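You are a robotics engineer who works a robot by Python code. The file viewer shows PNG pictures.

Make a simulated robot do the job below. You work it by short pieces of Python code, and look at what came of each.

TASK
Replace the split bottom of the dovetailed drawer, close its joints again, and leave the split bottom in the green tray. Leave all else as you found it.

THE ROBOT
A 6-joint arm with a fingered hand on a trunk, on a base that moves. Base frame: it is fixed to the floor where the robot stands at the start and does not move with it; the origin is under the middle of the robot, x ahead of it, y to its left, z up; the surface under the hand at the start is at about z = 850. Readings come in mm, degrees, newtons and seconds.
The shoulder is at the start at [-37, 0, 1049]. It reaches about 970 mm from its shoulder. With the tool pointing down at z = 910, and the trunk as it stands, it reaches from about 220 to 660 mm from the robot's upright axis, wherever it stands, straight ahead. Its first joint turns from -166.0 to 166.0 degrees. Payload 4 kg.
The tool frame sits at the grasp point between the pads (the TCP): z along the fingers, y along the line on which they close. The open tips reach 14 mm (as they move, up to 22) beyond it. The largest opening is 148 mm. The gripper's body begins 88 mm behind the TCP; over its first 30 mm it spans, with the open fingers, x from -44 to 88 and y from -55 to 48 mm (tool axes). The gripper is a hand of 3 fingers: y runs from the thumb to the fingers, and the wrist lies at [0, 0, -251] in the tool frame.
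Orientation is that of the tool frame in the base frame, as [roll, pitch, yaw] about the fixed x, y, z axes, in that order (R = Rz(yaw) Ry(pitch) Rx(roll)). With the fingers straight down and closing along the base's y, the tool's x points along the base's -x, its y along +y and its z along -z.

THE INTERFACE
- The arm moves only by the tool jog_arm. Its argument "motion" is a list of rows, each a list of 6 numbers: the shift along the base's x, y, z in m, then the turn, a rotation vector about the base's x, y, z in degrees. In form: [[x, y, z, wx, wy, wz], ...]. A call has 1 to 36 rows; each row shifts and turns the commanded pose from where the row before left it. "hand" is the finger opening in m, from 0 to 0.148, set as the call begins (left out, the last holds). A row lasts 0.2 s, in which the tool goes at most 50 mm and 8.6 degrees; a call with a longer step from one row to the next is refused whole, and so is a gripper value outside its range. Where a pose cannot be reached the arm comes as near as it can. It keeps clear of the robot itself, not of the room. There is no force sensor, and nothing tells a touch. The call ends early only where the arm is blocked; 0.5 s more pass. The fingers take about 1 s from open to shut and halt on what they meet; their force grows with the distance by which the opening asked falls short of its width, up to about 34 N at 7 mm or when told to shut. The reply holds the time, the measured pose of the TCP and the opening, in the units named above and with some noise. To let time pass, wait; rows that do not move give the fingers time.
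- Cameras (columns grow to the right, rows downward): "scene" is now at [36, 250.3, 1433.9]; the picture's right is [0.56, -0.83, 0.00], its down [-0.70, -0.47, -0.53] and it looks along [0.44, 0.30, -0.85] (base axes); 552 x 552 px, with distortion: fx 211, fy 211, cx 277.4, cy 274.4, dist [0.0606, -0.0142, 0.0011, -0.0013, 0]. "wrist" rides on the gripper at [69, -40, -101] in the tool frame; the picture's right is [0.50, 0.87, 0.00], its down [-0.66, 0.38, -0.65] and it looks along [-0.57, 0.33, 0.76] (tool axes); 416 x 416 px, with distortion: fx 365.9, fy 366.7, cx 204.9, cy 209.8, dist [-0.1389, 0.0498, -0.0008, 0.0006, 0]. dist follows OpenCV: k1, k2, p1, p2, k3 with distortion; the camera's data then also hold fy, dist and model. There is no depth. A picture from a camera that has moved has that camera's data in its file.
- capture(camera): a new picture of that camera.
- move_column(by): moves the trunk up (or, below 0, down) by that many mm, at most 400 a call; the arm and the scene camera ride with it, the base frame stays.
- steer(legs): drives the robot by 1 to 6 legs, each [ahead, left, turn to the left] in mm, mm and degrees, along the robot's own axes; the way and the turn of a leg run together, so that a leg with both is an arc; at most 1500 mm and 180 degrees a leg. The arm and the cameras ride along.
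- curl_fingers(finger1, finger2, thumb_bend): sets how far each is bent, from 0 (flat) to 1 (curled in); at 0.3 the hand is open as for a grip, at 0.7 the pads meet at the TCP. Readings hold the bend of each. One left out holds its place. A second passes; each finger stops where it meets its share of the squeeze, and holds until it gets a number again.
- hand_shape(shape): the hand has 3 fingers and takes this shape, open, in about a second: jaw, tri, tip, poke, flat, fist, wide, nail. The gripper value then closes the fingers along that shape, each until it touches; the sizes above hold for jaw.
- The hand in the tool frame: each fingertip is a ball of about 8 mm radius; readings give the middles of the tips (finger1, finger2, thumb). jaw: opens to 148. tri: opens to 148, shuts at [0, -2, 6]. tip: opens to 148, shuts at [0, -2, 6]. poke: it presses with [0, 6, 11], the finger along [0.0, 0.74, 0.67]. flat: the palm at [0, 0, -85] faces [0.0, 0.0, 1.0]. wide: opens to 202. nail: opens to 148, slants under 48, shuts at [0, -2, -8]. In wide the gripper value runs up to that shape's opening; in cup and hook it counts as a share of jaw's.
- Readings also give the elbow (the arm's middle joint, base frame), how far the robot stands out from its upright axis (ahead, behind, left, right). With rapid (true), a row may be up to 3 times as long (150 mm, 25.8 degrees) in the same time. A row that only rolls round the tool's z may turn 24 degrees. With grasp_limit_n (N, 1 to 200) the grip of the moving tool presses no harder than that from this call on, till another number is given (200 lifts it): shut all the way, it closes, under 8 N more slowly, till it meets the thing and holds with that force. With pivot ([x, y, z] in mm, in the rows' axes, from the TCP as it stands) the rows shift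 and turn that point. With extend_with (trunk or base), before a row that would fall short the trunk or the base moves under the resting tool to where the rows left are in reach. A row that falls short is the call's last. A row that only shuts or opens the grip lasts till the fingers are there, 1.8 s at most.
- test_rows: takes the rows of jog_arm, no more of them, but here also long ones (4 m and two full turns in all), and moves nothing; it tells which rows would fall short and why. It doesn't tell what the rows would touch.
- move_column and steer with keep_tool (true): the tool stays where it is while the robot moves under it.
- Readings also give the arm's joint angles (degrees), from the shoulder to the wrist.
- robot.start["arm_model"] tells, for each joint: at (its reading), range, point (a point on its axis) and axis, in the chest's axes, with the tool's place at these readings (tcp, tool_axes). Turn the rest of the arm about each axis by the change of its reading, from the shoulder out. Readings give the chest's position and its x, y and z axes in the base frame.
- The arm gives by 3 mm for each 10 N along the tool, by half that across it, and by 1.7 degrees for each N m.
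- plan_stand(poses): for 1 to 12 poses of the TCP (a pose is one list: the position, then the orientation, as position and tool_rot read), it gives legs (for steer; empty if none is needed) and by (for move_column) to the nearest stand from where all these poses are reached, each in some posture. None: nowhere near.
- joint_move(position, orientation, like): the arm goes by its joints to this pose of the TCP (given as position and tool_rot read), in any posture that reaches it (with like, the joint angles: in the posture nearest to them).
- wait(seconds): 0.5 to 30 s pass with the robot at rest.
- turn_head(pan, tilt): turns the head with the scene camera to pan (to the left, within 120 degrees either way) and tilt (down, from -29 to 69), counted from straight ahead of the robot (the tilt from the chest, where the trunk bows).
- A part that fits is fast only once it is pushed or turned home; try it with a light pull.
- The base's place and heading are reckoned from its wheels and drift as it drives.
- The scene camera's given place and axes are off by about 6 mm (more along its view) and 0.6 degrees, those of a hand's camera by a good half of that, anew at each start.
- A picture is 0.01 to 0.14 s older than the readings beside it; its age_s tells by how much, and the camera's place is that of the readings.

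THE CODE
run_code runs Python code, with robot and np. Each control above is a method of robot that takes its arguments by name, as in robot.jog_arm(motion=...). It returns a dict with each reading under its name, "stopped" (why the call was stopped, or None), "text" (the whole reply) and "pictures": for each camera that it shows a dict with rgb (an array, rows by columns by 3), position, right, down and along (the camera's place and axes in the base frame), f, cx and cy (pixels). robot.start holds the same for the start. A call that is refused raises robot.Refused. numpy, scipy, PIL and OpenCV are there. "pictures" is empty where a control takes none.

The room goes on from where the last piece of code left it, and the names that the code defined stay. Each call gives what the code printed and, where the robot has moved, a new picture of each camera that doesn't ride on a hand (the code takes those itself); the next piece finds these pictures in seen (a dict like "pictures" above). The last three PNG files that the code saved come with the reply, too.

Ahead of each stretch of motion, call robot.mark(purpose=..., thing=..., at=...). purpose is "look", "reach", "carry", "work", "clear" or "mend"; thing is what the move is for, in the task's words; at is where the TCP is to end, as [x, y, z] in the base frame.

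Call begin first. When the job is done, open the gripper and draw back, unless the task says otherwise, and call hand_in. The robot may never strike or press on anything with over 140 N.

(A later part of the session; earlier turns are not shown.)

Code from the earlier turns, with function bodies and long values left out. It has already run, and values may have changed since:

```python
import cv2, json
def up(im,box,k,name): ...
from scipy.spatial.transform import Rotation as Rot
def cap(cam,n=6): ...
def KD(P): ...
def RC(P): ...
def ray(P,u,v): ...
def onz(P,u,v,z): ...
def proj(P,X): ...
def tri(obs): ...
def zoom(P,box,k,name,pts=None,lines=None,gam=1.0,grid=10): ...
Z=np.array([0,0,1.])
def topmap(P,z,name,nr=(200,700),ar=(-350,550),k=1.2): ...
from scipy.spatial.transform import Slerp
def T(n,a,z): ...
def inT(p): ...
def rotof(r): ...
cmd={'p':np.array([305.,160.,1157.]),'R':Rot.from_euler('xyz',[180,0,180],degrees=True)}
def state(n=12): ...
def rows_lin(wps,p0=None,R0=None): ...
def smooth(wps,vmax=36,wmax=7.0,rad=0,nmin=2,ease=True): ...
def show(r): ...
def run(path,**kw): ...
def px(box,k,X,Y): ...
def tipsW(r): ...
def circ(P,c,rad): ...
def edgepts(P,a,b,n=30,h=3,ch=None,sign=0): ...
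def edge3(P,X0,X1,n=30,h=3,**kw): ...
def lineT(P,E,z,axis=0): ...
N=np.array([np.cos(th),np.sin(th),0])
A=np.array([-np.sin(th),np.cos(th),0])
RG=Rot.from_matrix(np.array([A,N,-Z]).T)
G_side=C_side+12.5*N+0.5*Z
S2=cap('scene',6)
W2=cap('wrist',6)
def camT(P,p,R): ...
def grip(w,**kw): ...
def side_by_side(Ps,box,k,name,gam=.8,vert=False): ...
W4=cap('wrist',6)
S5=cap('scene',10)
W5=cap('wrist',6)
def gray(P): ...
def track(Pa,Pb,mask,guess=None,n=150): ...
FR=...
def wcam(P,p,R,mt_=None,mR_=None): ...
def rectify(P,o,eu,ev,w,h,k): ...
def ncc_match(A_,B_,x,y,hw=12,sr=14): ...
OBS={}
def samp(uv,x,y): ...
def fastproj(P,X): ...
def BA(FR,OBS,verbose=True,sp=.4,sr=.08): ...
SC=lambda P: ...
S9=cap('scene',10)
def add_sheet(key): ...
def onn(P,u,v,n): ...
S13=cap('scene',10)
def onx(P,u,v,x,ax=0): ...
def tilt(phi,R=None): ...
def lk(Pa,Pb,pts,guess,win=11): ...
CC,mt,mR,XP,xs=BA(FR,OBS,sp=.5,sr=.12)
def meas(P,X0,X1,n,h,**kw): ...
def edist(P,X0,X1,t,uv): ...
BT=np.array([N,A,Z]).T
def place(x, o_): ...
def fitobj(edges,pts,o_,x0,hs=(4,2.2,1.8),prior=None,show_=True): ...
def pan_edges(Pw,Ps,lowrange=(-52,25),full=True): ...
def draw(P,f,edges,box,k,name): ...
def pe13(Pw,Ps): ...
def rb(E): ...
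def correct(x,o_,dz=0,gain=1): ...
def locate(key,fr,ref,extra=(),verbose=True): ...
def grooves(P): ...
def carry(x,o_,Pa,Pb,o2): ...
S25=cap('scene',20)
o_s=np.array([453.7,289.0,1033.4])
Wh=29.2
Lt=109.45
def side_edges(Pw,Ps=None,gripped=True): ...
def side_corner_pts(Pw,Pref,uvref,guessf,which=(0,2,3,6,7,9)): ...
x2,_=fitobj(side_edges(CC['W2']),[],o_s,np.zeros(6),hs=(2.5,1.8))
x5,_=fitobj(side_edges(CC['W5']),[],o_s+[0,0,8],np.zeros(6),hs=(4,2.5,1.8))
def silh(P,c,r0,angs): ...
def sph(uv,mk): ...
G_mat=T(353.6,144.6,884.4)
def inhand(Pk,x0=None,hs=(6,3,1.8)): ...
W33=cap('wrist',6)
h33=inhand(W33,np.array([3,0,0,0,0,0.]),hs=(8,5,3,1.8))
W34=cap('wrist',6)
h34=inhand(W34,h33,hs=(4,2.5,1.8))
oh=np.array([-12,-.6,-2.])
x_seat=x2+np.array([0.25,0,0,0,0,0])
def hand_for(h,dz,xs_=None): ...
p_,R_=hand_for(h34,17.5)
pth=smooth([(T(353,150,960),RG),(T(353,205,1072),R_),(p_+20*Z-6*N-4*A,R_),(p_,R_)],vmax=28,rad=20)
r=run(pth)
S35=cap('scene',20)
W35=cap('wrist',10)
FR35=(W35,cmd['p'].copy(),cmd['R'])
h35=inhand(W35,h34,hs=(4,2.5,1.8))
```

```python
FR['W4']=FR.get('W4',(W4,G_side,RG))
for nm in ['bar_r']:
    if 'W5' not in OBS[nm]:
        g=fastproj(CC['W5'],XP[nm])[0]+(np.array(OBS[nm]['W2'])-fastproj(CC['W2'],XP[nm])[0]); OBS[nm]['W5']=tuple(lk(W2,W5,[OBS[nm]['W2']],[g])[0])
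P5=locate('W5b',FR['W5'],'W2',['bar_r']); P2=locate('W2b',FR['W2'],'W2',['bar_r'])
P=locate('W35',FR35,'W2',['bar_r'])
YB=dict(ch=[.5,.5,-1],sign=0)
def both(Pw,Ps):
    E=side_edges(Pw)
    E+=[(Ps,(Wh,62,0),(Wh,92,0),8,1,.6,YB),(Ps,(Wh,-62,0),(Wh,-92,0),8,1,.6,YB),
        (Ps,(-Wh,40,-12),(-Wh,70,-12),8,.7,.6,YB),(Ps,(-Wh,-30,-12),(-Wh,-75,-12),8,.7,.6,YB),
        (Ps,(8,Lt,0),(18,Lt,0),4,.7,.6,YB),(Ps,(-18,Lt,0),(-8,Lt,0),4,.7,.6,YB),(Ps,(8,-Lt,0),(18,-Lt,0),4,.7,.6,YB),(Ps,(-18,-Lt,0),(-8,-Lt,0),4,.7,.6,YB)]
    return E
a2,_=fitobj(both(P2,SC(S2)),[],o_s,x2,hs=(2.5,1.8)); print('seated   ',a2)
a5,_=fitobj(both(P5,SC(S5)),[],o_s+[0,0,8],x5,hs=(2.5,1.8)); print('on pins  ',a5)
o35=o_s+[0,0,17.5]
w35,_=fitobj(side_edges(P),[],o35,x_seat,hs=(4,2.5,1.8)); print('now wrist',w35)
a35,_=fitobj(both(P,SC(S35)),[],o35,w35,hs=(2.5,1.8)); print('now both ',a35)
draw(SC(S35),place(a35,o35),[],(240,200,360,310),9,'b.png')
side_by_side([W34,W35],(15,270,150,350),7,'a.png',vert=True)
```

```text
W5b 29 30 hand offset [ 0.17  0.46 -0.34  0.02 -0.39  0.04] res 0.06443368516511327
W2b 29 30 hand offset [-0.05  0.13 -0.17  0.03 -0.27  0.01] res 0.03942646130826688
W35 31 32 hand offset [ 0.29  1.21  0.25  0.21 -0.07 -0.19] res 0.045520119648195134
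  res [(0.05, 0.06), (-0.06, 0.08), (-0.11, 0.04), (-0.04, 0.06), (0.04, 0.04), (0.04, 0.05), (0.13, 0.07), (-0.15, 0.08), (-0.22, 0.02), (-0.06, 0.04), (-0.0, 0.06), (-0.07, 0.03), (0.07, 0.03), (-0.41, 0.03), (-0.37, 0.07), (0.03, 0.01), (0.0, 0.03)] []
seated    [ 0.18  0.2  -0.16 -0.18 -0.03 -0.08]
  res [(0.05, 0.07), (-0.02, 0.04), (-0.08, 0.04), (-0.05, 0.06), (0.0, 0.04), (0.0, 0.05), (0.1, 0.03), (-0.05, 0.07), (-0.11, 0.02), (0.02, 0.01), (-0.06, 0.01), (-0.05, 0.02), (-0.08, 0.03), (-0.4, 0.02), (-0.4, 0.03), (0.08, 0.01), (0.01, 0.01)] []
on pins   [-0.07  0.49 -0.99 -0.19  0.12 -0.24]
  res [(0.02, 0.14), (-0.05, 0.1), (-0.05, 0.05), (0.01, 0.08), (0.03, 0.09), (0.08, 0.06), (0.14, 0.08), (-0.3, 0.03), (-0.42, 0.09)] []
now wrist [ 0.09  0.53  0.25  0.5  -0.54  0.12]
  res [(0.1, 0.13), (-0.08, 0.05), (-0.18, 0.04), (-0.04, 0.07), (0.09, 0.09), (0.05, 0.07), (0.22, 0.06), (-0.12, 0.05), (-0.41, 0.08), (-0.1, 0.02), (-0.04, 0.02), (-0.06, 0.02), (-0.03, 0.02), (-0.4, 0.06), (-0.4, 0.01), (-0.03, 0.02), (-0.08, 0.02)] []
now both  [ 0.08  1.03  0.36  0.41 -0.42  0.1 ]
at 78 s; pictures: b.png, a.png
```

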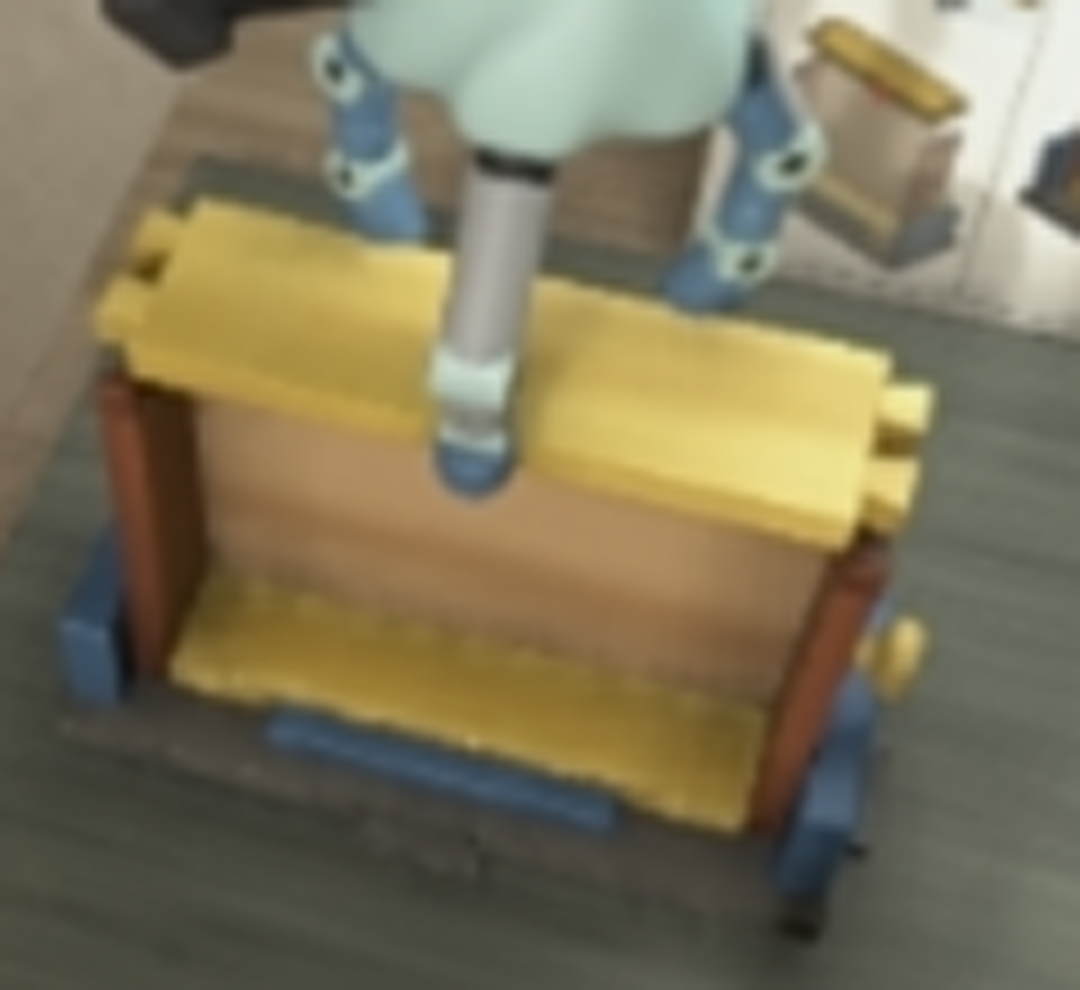

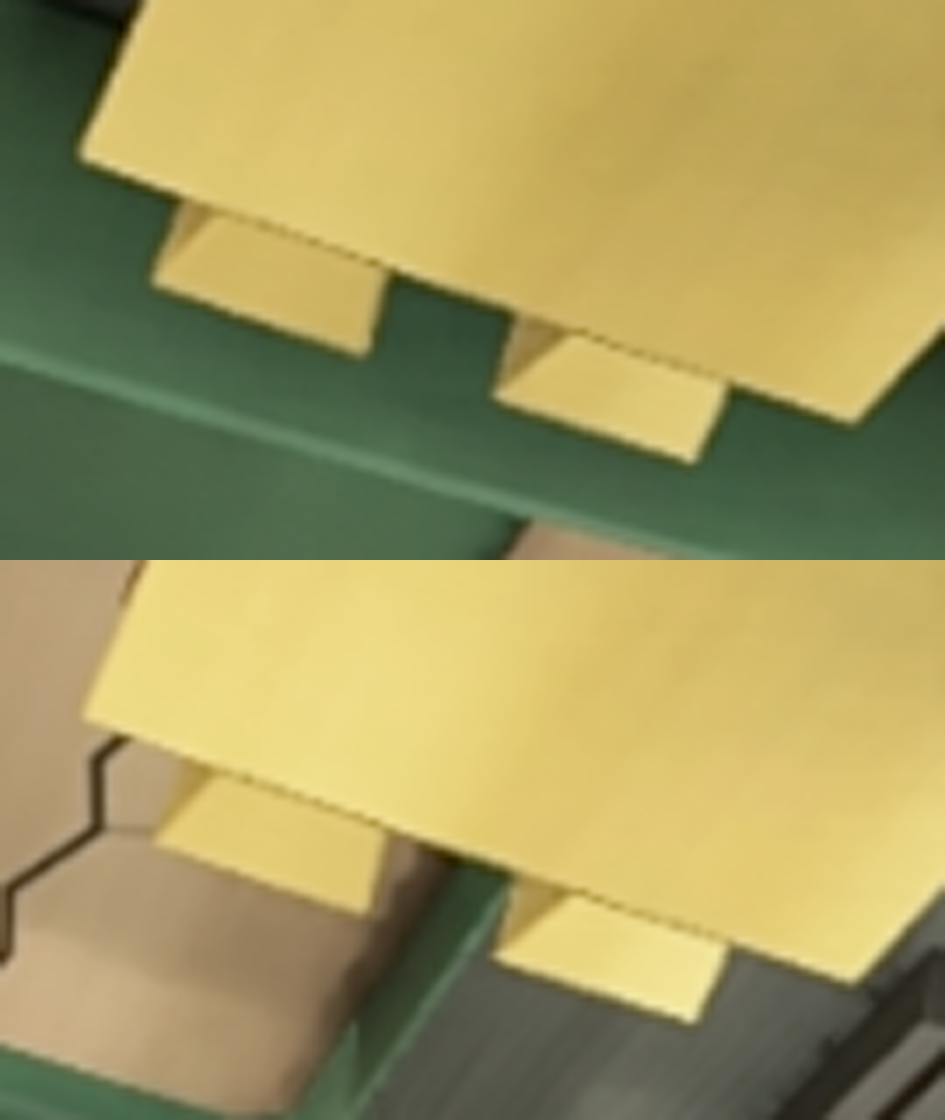

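```python
xx=np.array([-0.3,0.75,0.45,0.45,-0.3,0.2]); P_s,R_s=correct(xx,o35,dz=-17.5)
print(inT(P_s),(R_s*RG.inv()).as_rotvec(degrees=True))
robot.mark(purpose='work',thing='top side of the drawer',at=[float(x) for x in P_s])
r=run([(P_s+dz*Z,R_s) for dz in (16.5,14.5,12.8,11.3,9.8,8,6)])
r36=r;S36=cap('scene',20);W36=cap('wrist',10); FR36=(W36,cmd['p'].copy(),cmd['R'])
h36=inhand(W36,h35,hs=(4,2.5,1.8))
P=locate('W36',FR36,'W2',['bar_r'])
a36,_=fitobj(both(P,SC(S36)),[],o_s+[0,0,6],a2,hs=(4,2.5,1.8)); print('now',a36,'seated',a2)
zoom(W36,(0,0,416,416),2.5,'a.png',grid=20,gam=.9)
side_by_side([S5,S36],(240,210,355,300),7,'b.png',vert=True)
```

```text
[ 464.16  289.42 1034.93] [-0.42  0.56  1.38]
t 79.5 posT [ 464.82  288.52 1042.1 ] cmdT [ 464.16  289.42 1040.93] roterr [-0.07  0.03 -0.13] w 67.3 tips [[44.8, 27.5, 4.8], [-41.8, 28.8, 5.3], [0.0, -40.5, 6.6]] stopped None j [-49.1, 25.3, 0.0, 72.4, -7.9, 76.4, 33.0] chest [-66.7, -1.2, 1054.2]
  res [(-0.13, 0.43), (0.01, 0.45), (0.04, 1.21), (0.13, 0.7), (-0.09, 0.87), (-0.93, 0.96), (0.43, 1.49), (-0.01, 0.12), (0.51, 0.15)] []
in hand [ -9.45 -19.54  -7.28] [ 2.79 -6.17 -0.36]
W36 28 29 hand offset [-0.36 -1.    1.78  0.11 -0.07 -0.08] res 0.05191389329542062
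  res [(-0.12, 0.39), (-0.0, 0.35), (0.26, 1.07), (-0.42, 1.21), (-0.17, 0.62), (-0.54, 0.57), (0.46, 0.21), (-1.48, 0.27), (0.18, 0.45), (0.61, 0.04), (-0.59, 0.05), (0.56, 0.02), (-0.74, 0.06), (-0.2, 0.02), (0.02, 0.06), (0.5, 0.07), (0.55, 0.06)] []
now [0.88 1.   2.58 1.32 3.45 1.04] seated [ 0.18  0.2  -0.16 -0.18 -0.03 -0.08]
at 79 s; pictures: scene, a.png, b.png
```

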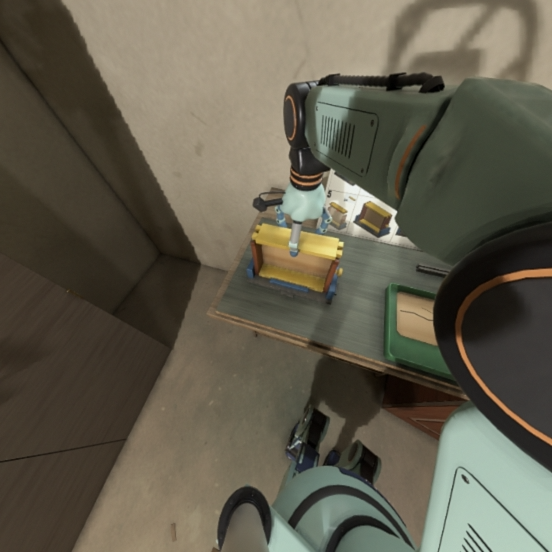

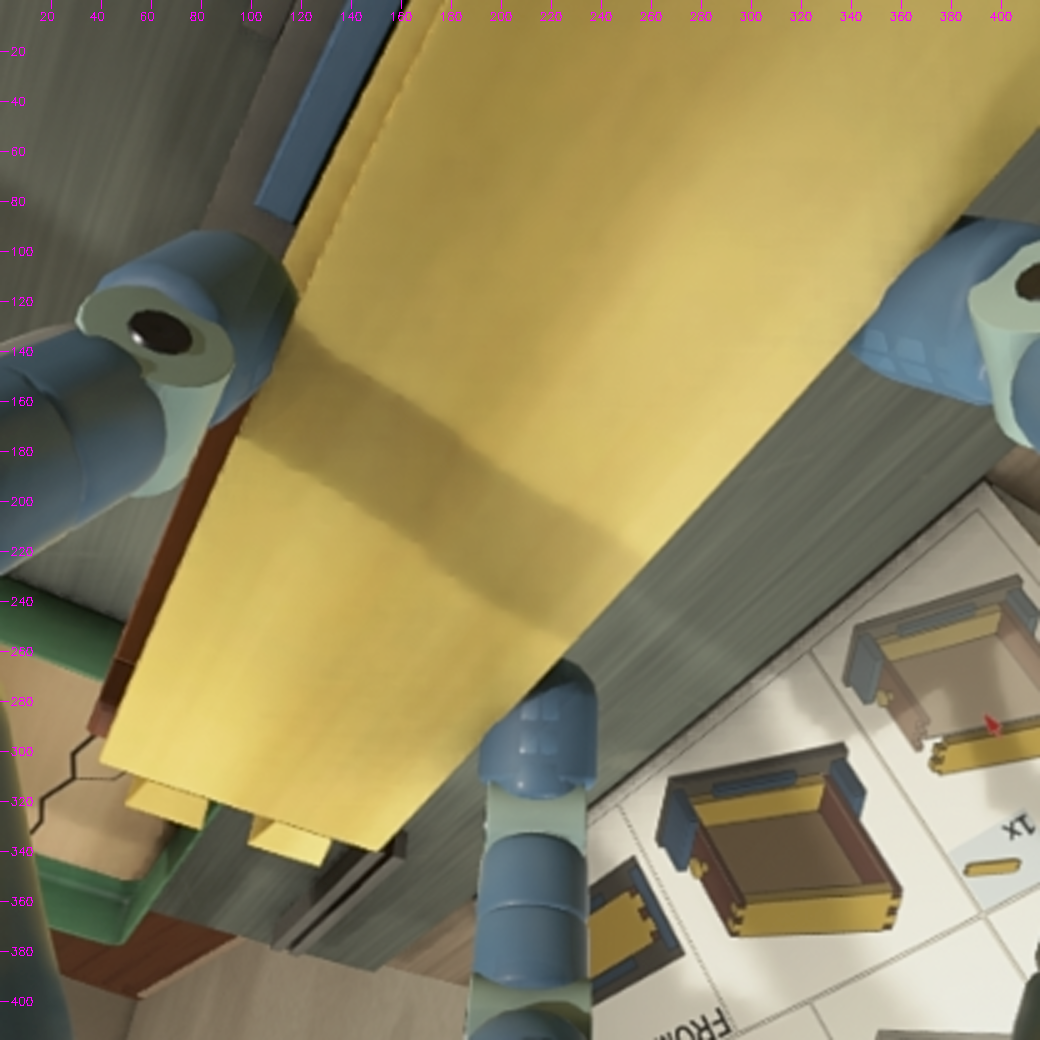

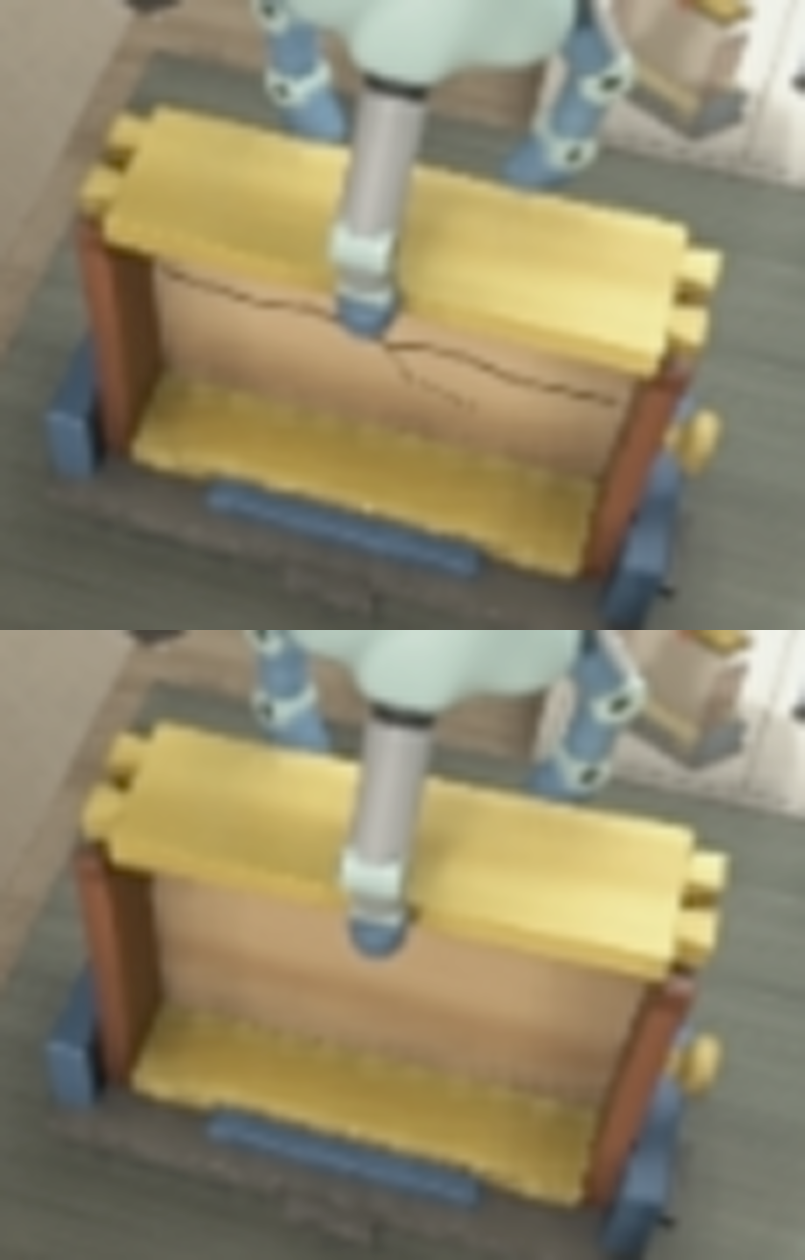

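```python
W36=cap('wrist',10);S36=cap('scene',20)
h36=inhand(W36,np.array([6.3,-1,4.5,0,0,-1.3]),hs=(7,4,2.5,1.8))
P=CC['W36']=({**CC['W36'],'rgb':W36['rgb']})
a36,_=fitobj(both(P,SC(S36)),[],o_s+[0,0,12],np.array([4.5,0,0,0,0,0.]),hs=(6,4,2.5,1.8)); print('now (rel. seat+12)',a36,'seated',a2)
draw(P,place(a36,o_s+[0,0,12]),both(P,SC(S36)),(0,0,416,416),2.5,'a.png')
side_by_side([S25,S36],(240,225,355,305),9,'b.png',vert=True)
zoom(W36,(20,230,165,355),8,'c.png',grid=5,gam=.8,pts=fastproj(P,[XP['Sh_near'],XP['Sh_near']+12*Z]))
```

```text
res [(0.0, 0.11), (-0.06, 0.12), (-0.04, 0.07), (-0.01, 0.06), (0.04, 0.1), (0.05, 0.11), (0.08, 0.04), (-0.18, 0.03), (-0.18, 0.07)] []
in hand [-5.72  0.55  2.5 ] [-0.15 -1.27  0.29]
  res [(0.07, 0.1), (-0.03, 0.11), (-0.16, 0.07), (-0.05, 0.08), (0.07, 0.08), (-0.01, 0.12), (0.14, 0.04), (-0.05, 0.02), (-0.21, 0.07), (-0.02, 0.04), (-0.09, 0.01), (0.05, 0.02), (-0.1, 0.04), (-0.52, 0.02), (-0.45, 0.0), (-0.01, 0.07), (-0.01, 0.02)] []
now (rel. seat+12) [ 4.35  0.22  0.   -0.3  -0.59  1.59] seated [ 0.18  0.2  -0.16 -0.18 -0.03 -0.08]
at 79 s; pictures: a.png, b.png, c.png
```

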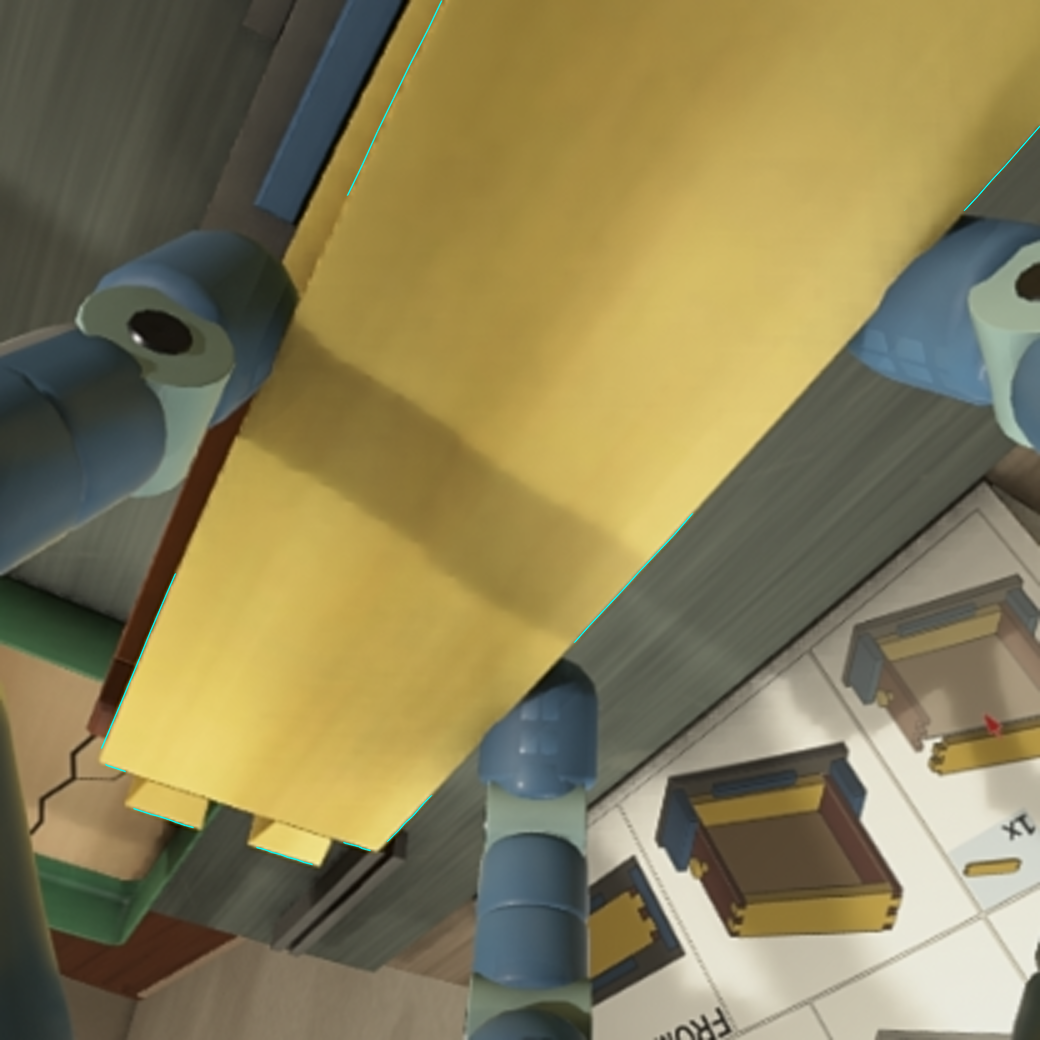

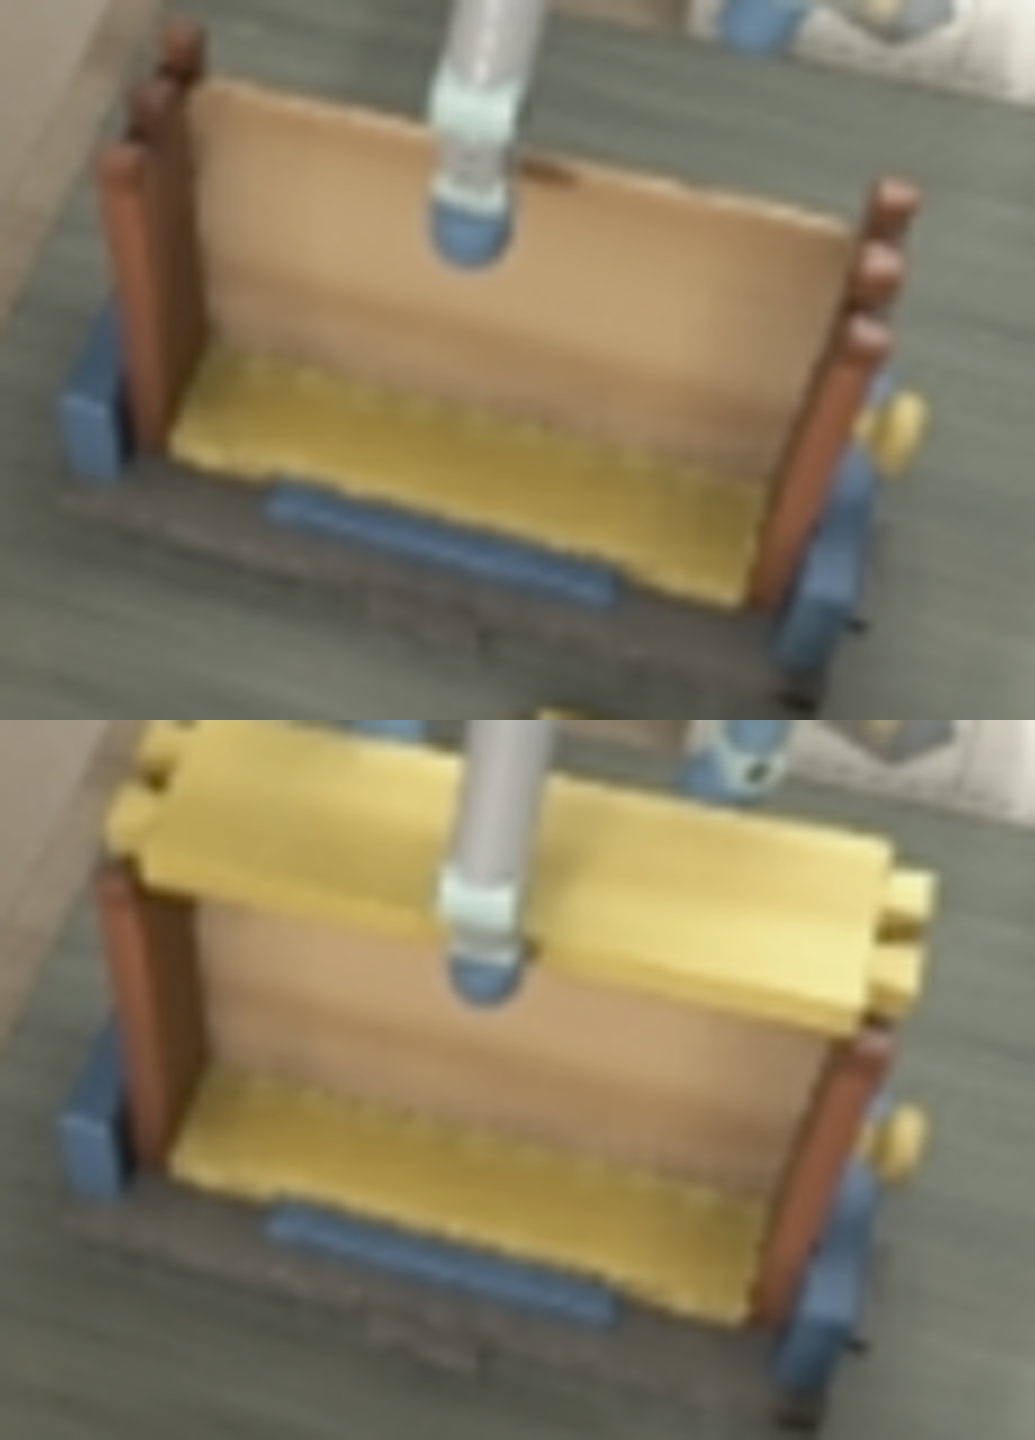

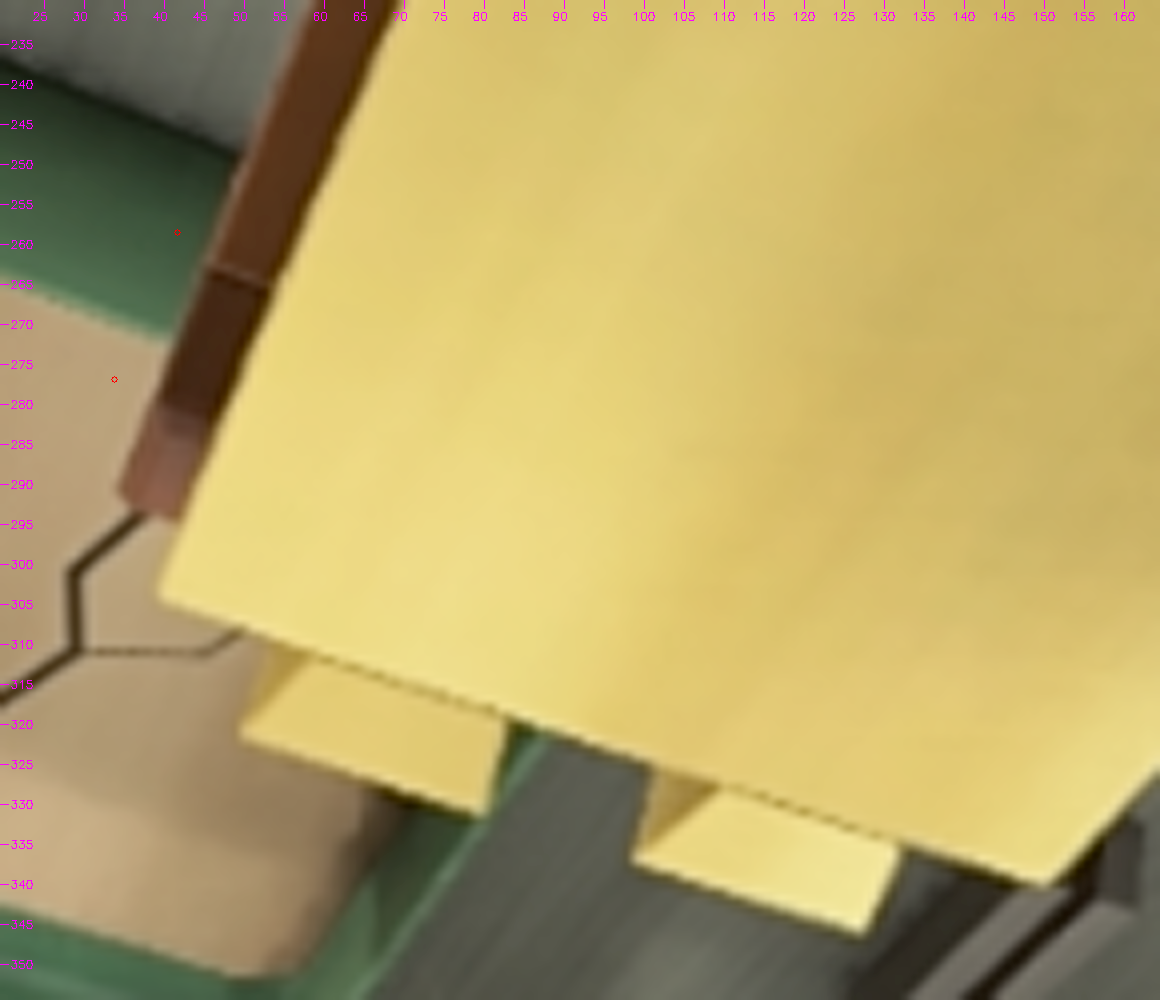

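```python
robot.mark(purpose='mend',thing='top side of the drawer',at=[float(x) for x in P_s])
xx=a36-a2; xx[0]-=0.2; xx[2]=0; xx[3]=0; xx[4]=-0.3
pa_,Ra_=cmd['p'].copy(),cmd['R']
pb_,Rb_=correct(xx,o_s+[0,0,12],dz=6.5)
sl=Slerp([0,1],Rot.concatenate([Ra_,Rb_]))
pth=[]
for f,dz in ((0,1.5),(0,4),(.2,5.8),(.7,6.5),(1,6.5)):
    q=pa_+(pb_-pa_)*f; q[2]=pa_[2]+dz; pth.append((q,sl(f)))
r=run(pth); print(r['bend'])
r37=r;S37=cap('scene',20);W37=cap('wrist',10); FR37=(W37,cmd['p'].copy(),cmd['R'])
h37=inhand(W37,h36,hs=(7,4,2.5,1.8))
P=locate('W37',FR37,'W2',['bar_r'])
o37=o_s+[0,0,16]
a37,_=fitobj(both(P,SC(S37)),[],o37,carry(h37,oh,wcam(W37,T(0,0,0),RG),P,o37),hs=(2.5,1.8)); print('now (rel. seat+16)',a37,'seated',a2)
zoom(W37,(0,0,416,416),2.5,'a.png',grid=20,gam=.9)
side_by_side([S35,S37],(240,215,355,305),8,'b.png',vert=True)
```

```text
t 80.8 posT [ 461.26  288.83 1047.7 ] cmdT [ 460.17  289.21 1047.43] roterr [-0.07  0.03  0.14] w 66.0 tips [[42.0, 23.5, 6.8], [-42.3, 24.0, 6.5], [-0.1, -45.5, 8.0]] stopped None j [-49.3, 24.9, 0.0, 72.3, -7.7, 77.3, 34.4] chest [-66.4, -0.9, 1054.2]
[0.48, 0.48, 0.52]
  res [(0.08, 1.02), (0.11, 1.08), (-0.07, 0.39), (-0.04, 1.02), (0.19, 1.28), (0.02, 0.38), (0.29, 0.04), (-1.33, 0.02), (-0.63, 0.84)] []
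in hand [ -4.14 -32.65  -3.57] [ 5.27 -2.29  0.75]
W37 29 30 hand offset [ 0.29 -0.09  0.26  0.03  0.11  0.23] res 0.04783250175721321
  res [(-0.02, 1.01), (-0.01, 0.75), (-0.02, 0.33), (-0.42, 1.05), (0.53, 0.88), (0.08, 0.4), (0.19, 0.05), (-1.73, 0.02), (-1.55, 0.79), (-0.88, 0.06), (0.33, 0.43), (-0.91, 0.12), (-0.22, 0.16), (-0.28, 0.22), (0.38, 0.24), (-0.09, 0.32), (0.18, 0.43)] []
now (rel. seat+16) [  2.93 -31.95  -5.45   4.73  -1.23   0.26] seated [ 0.18  0.2  -0.16 -0.18 -0.03 -0.08]
at 81 s; pictures: scene, a.png, b.png
```

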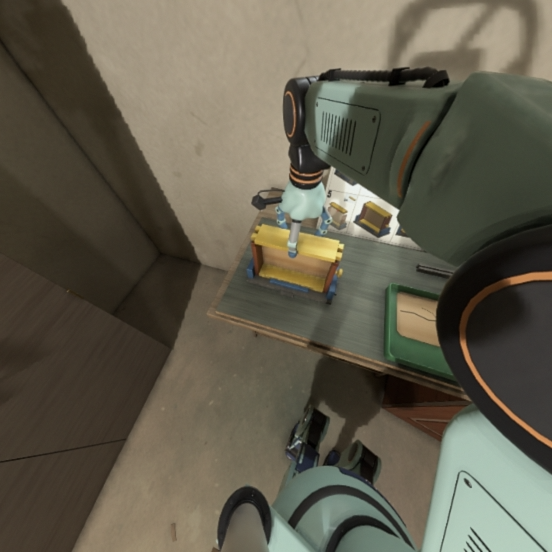

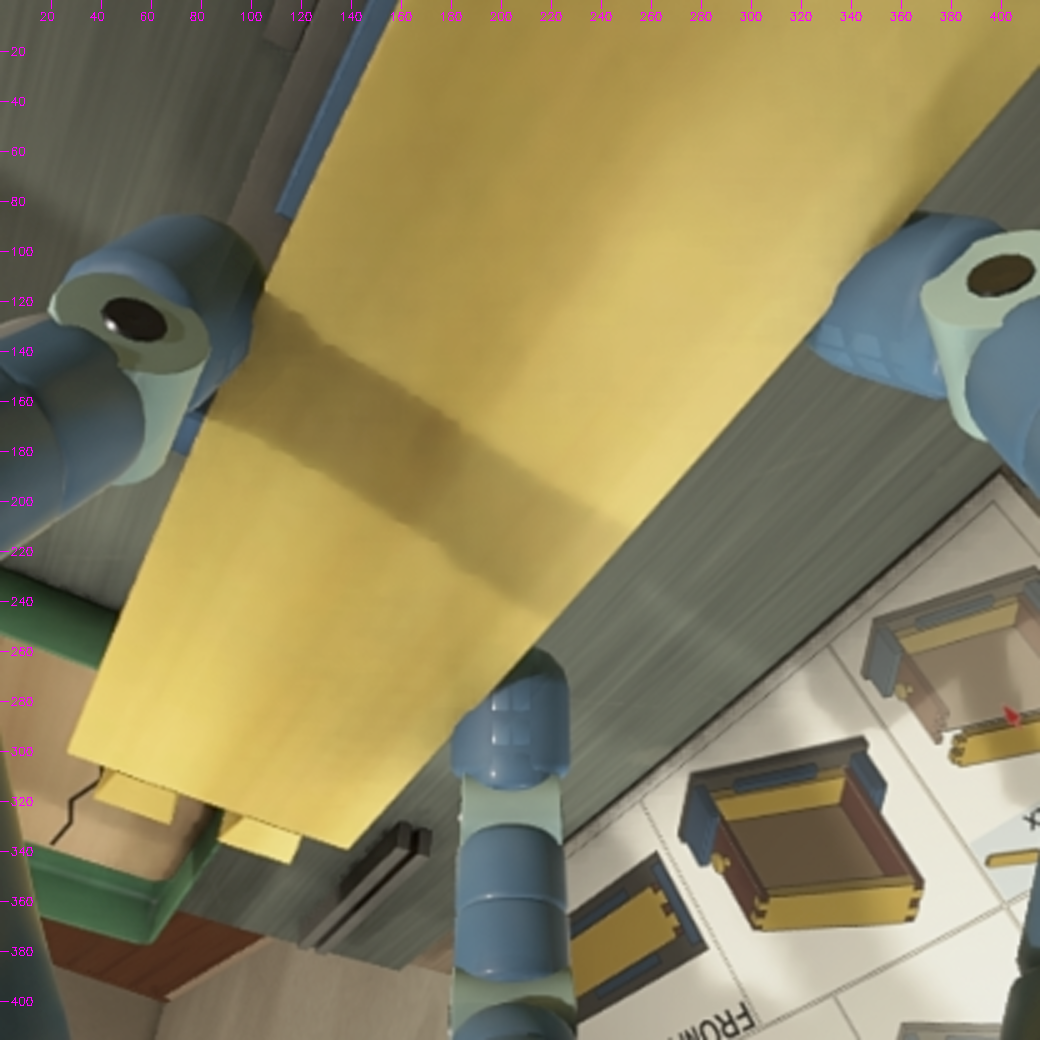

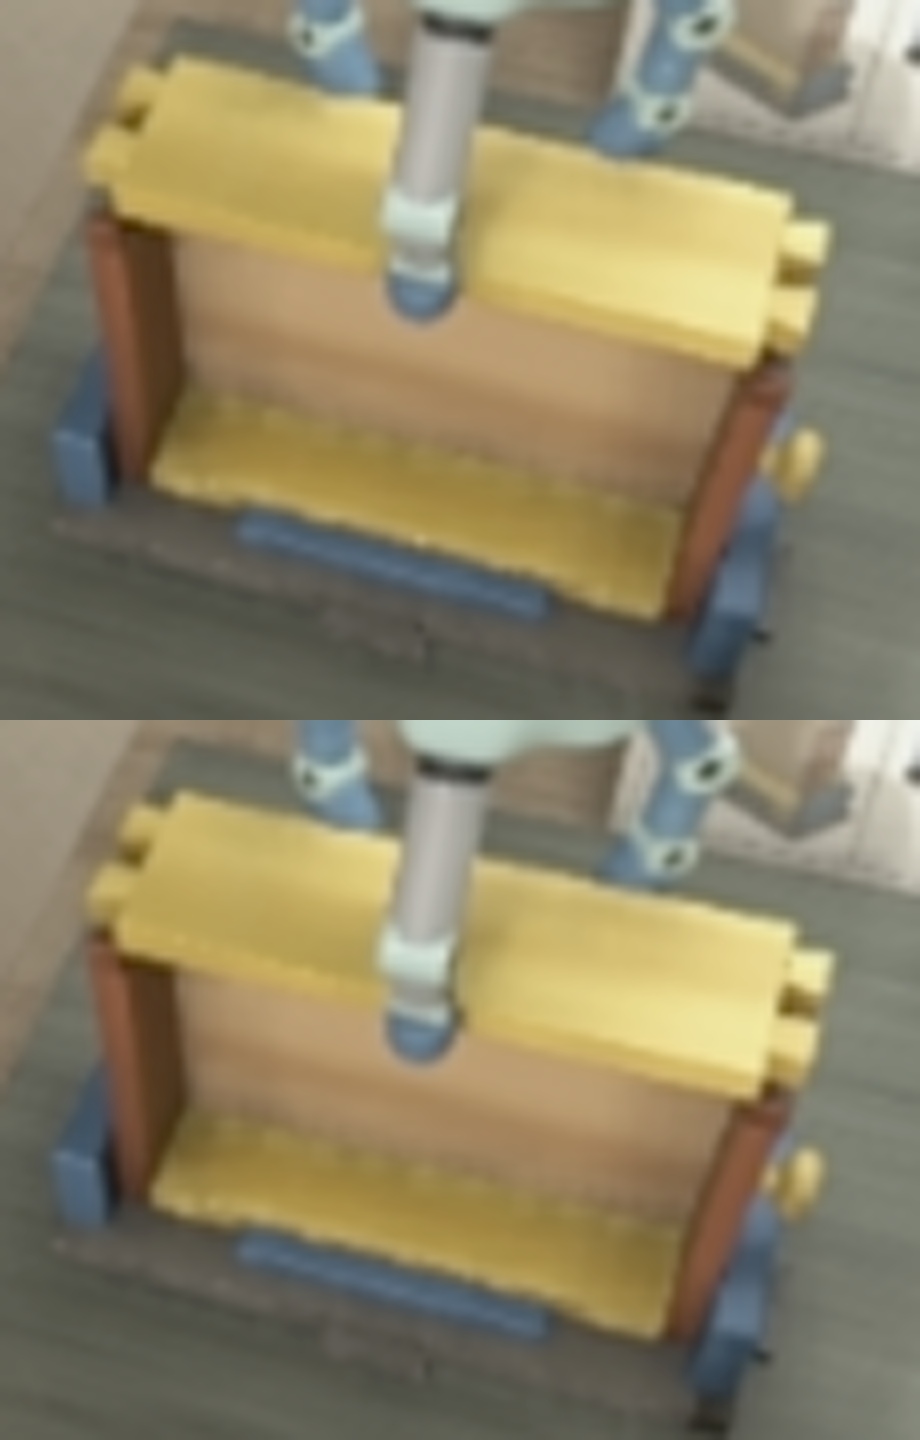

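```python
h37=inhand(W37,np.array([2,-.6,4,0,-.5,-1.3]),hs=(6,4,2.5,1.8))
o37=o_s+[0,0,16]
a37,_=fitobj(both(P,SC(S37)),[],o37,carry(h37,oh,wcam(W37,T(0,0,0),RG),P,o37),hs=(2.5,1.8)); print('now (rel. seat+16)',a37,'seated',a2)
def frame_check(Sk):
    Ps=SC(Sk); out=[]
    for nm,a_,b_ in [('R outer',(424.4,179.6,985),(424.4,179.6,1015)),('R inner',(424.4,191.8,960),(424.4,191.8,1005)),('L outer',(424.4,398.4,985),(424.4,398.4,1015)),('L inner',(424.4,386.2,985),(424.4,386.2,1012))]:
        t,uv=meas(Ps,T(*a_),T(*b_),10,1.4,ch=[1,-.7,-.3] if 'outer' in nm else [1,1,1]); out.append(np.mean(edist(Ps,T(*a_),T(*b_),t,uv)))
    return np.array(out)
for nm,Sk in [('S2',S2),('S5',S5),('S9',S9),('S13',S13),('S25',S25),('S35',S35),('S36',S36),('S37',S37)]:
    def shift(box):
        x0,y0,x1,y1=box; g0=gray(S2).astype(np.float32); g1=gray(Sk).astype(np.float32)
        m_=np.zeros_like(gray(S2)); m_[y0:y1,x0:x1]=1
        try: return cv2.findTransformECC(g0[y0:y1,x0:x1],g1,np.array([[1,0,x0],[0,1,y0]],np.float32),cv2.MOTION_TRANSLATION,(3,100,1e-6),None,1)[1][:,2]-[x0,y0]
        except Exception as e: return np.array([np.nan]*2)
    print(nm,frame_check(Sk),'knob',shift((334,266,345,279)),'jig',shift((245,264,256,280)),shift((325,288,338,306)))
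```

```text
res [(0.01, 0.1), (-0.02, 0.07), (-0.04, 0.03), (0.0, 0.05), (0.01, 0.07), (0.05, 0.07), (0.12, 0.07), (-0.19, 0.05), (-0.16, 0.04)] []
in hand [-10.09  -0.4    0.88] [-1.25 -1.91 -0.62]
  res [(0.07, 0.1), (-0.01, 0.06), (-0.11, 0.04), (-0.04, 0.06), (0.05, 0.08), (0.03, 0.07), (0.16, 0.06), (-0.08, 0.06), (-0.16, 0.04), (-0.04, 0.02), (-0.05, 0.03), (-0.04, 0.01), (-0.04, 0.04), (-0.43, 0.07), (-0.47, 0.09), (-0.01, 0.02), (0.0, 0.01)] []
now (rel. seat+16) [-3.31  0.02 -0.57 -1.5  -0.77 -0.67] seated [ 0.18  0.2  -0.16 -0.18 -0.03 -0.08]
S2 [-0.64 -0.49 -0.53 -0.89] knob [0. 0.] jig [0. 0.] [0. 0.]
S5 [-0.66 -0.46 -0.57 -0.92] knob [-0.12  0.11] jig [-0.03  0.01] [-0.01  0.01]
S9 [-0.64 -0.28 -0.55 -0.75] knob [-0.12  0.12] jig [-0.02  0.06] [-0.01  0.14]
S13 [-0.65 -0.38 -0.68 -1.06] knob [-0.14  0.11] jig [-0.18 -0.44] [0.07 0.09]
S25 [-0.69 -0.16 -0.66 -0.87] knob [-0.15  0.08] jig [-0.04  0.09] [0.   0.08]
S35 [-0.66 -0.14 -0.67 -0.98] knob [-0.11  0.12] jig [-0.06  0.08] [0.04 0.06]
S36 [-0.74 -0.17 -0.6  -0.94] knob [ 0.03 -0.67] jig [-0.03 -0.02] [ 0.05 -0.08]
S37 [-0.63 -0.17 -0.52 -0.86] knob [0.03 0.02] jig [-0.04  0.03] [0.08 0.06]
at 81 s; pictures: none, as the robot has not moved
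```

```python
def measure(key,h0,dz,ref='W2'):
    global P
    Sk=cap('scene',20);Wk=cap('wrist',10); fr=(Wk,cmd['p'].copy(),cmd['R'])
    h=inhand(Wk,h0,hs=(5,3,1.8))
    P=locate(key,fr,ref,['bar_r'] if True else [])
    o_=o_s+[0,0,dz]
    a,_=fitobj(both(P,SC(Sk)),[],o_,carry(h,oh,wcam(Wk,T(0,0,0),RG),P,o_),hs=(2.5,1.8))
    d=a-a2; print('offset from seat+%g'%dz,d,'| n at right/left end',(d[0]+np.radians(d[5])*103).round(2),(d[0]-np.radians(d[5])*103).round(2),'| height right/left',(dz+d[2]-np.radians(d[3])*103).round(2),(dz+d[2]+np.radians(d[3])*103).round(2))
    return Sk,Wk,h,d
xx=a37-a2; xx[0]+=0.2
pa_,Ra_=cmd['p'].copy(),cmd['R']
pb_,Rb_=correct(xx,o37,dz=-2.6)
sl=Slerp([0,1],Rot.concatenate([Ra_,Rb_])); pth=[]
for f,g in ((.3,0),(.75,.1),(1,.5),(1,1)):
    q=pa_+(pb_-pa_)*f; q[2]=pa_[2]+(pb_[2]-pa_[2])*g; pth.append((q,sl(f)))
r=run(pth)
S38,W38,h38,d38=measure('W38',h37,13.4)
side_by_side([S36,S38],(240,215,355,305),8,'b.png',vert=True)
```

```text
t 81.9 posT [ 465.92  289.45 1046.1 ] cmdT [ 463.44  289.53 1045.13] roterr [ 0.24 -0.03  0.15] w 66.0 tips [[42.0, 23.5, 6.8], [-42.3, 24.0, 6.5], [-0.1, -45.5, 8.0]] stopped None j [-48.4, 25.3, 0.0, 71.9, -6.1, 76.8, 32.7] chest [-66.5, -1.0, 1054.2]
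  res [(0.03, 0.09), (-0.01, 0.04), (-0.05, 0.03), (0.02, 0.06), (0.03, 0.11), (0.02, 0.06), (0.14, 0.05), (-0.21, 0.05), (-0.1, 0.04)] []
in hand [-10.11  -0.42   0.88] [-1.24 -1.9  -0.62]
W38 26 27 hand offset [ 0.72 -0.    0.15  0.16 -0.16  0.16] res 0.05848249925324467
  res [(0.1, 0.1), (-0.0, 0.05), (-0.15, 0.04), (-0.04, 0.06), (0.06, 0.09), (0.01, 0.07), (0.19, 0.05), (-0.08, 0.07), (-0.1, 0.03), (-0.04, 0.03), (-0.03, 0.03), (-0.03, 0.02), (-0.02, 0.04), (-0.49, 0.01), (-0.47, 0.08), (-0.01, 0.02), (-0.04, 0.02)] []
offset from seat+13.4 [ 0.19  0.14 -0.15  0.12 -0.25 -0.08] | n at right/left end 0.05 0.33 | height right/left 13.04 13.46
at 82 s; pictures: scene, b.png
```

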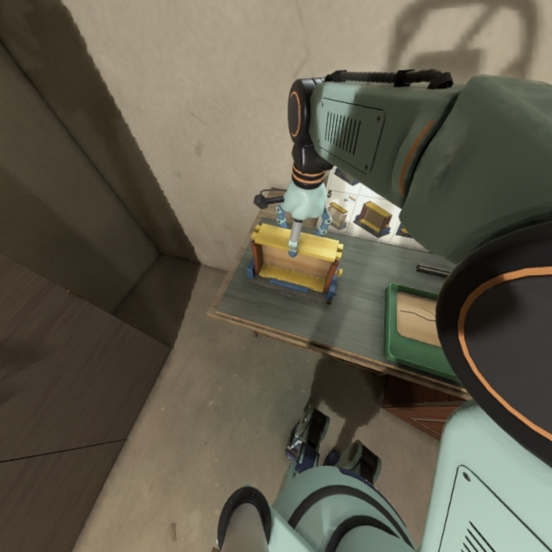

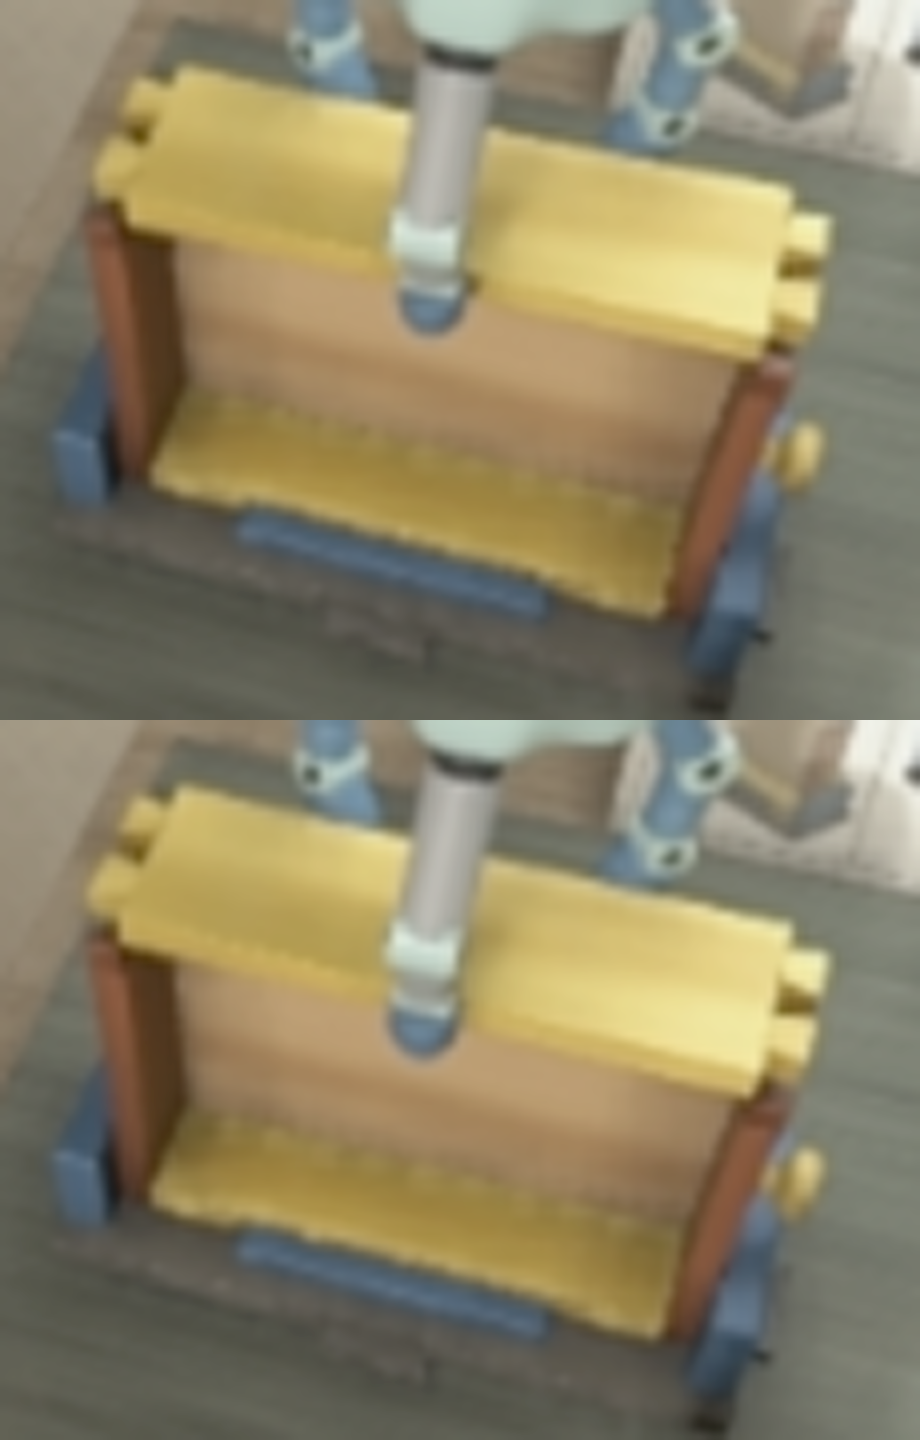

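```python
robot.mark(purpose='work',thing='top side of the drawer',at=[float(x) for x in cmd['p']-13.3*Z])
Q0,RQ=cmd['p']-0.3*N,cmd['R']
r=run([(Q0-dz*Z,RQ) for dz in (0.6,1.4,2.2,3.0)])
S39,W39,h39,d39=measure('W39',h38,10.4)
side_by_side([S38,S39],(240,215,355,305),8,'b.png',vert=True)
```

```text
t 82.9 posT [ 465.06  287.93 1041.4 ] cmdT [ 463.14  289.53 1042.13] roterr [ 0.24 -0.03  0.15] w 66.0 tips [[42.0, 23.5, 6.8], [-42.3, 24.0, 6.5], [-0.1, -45.5, 8.0]] stopped None j [-48.4, 25.3, 0.0, 72.5, -6.1, 76.3, 32.7] chest [-66.5, -1.0, 1054.2]
  res [(0.03, 0.07), (-0.01, 0.06), (-0.03, 0.03), (-0.01, 0.06), (0.02, 0.06), (0.02, 0.06), (0.13, 0.05), (-0.22, 0.02), (-0.11, 0.03)] []
in hand [-10.14  -0.46   0.9 ] [-1.13 -1.9  -0.54]
W39 26 27 hand offset [ 0.29 -0.05 -0.59  0.07 -0.2   0.17] res 0.058506891930022675
  res [(0.1, 0.08), (0.0, 0.06), (-0.12, 0.04), (-0.06, 0.06), (0.05, 0.09), (-0.01, 0.06), (0.18, 0.03), (-0.1, 0.03), (-0.12, 0.03), (0.01, 0.01), (-0.07, 0.02), (0.02, 0.04), (-0.1, 0.04), (-0.6, 0.03), (-0.51, 0.03), (0.04, 0.01), (-0.03, 0.02)] []
offset from seat+10.4 [-0.57  0.02 -0.88  0.15 -0.29  0.02] | n at right/left end -0.54 -0.59 | height right/left 9.26 9.79
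at 83 s; pictures: scene, b.png
```

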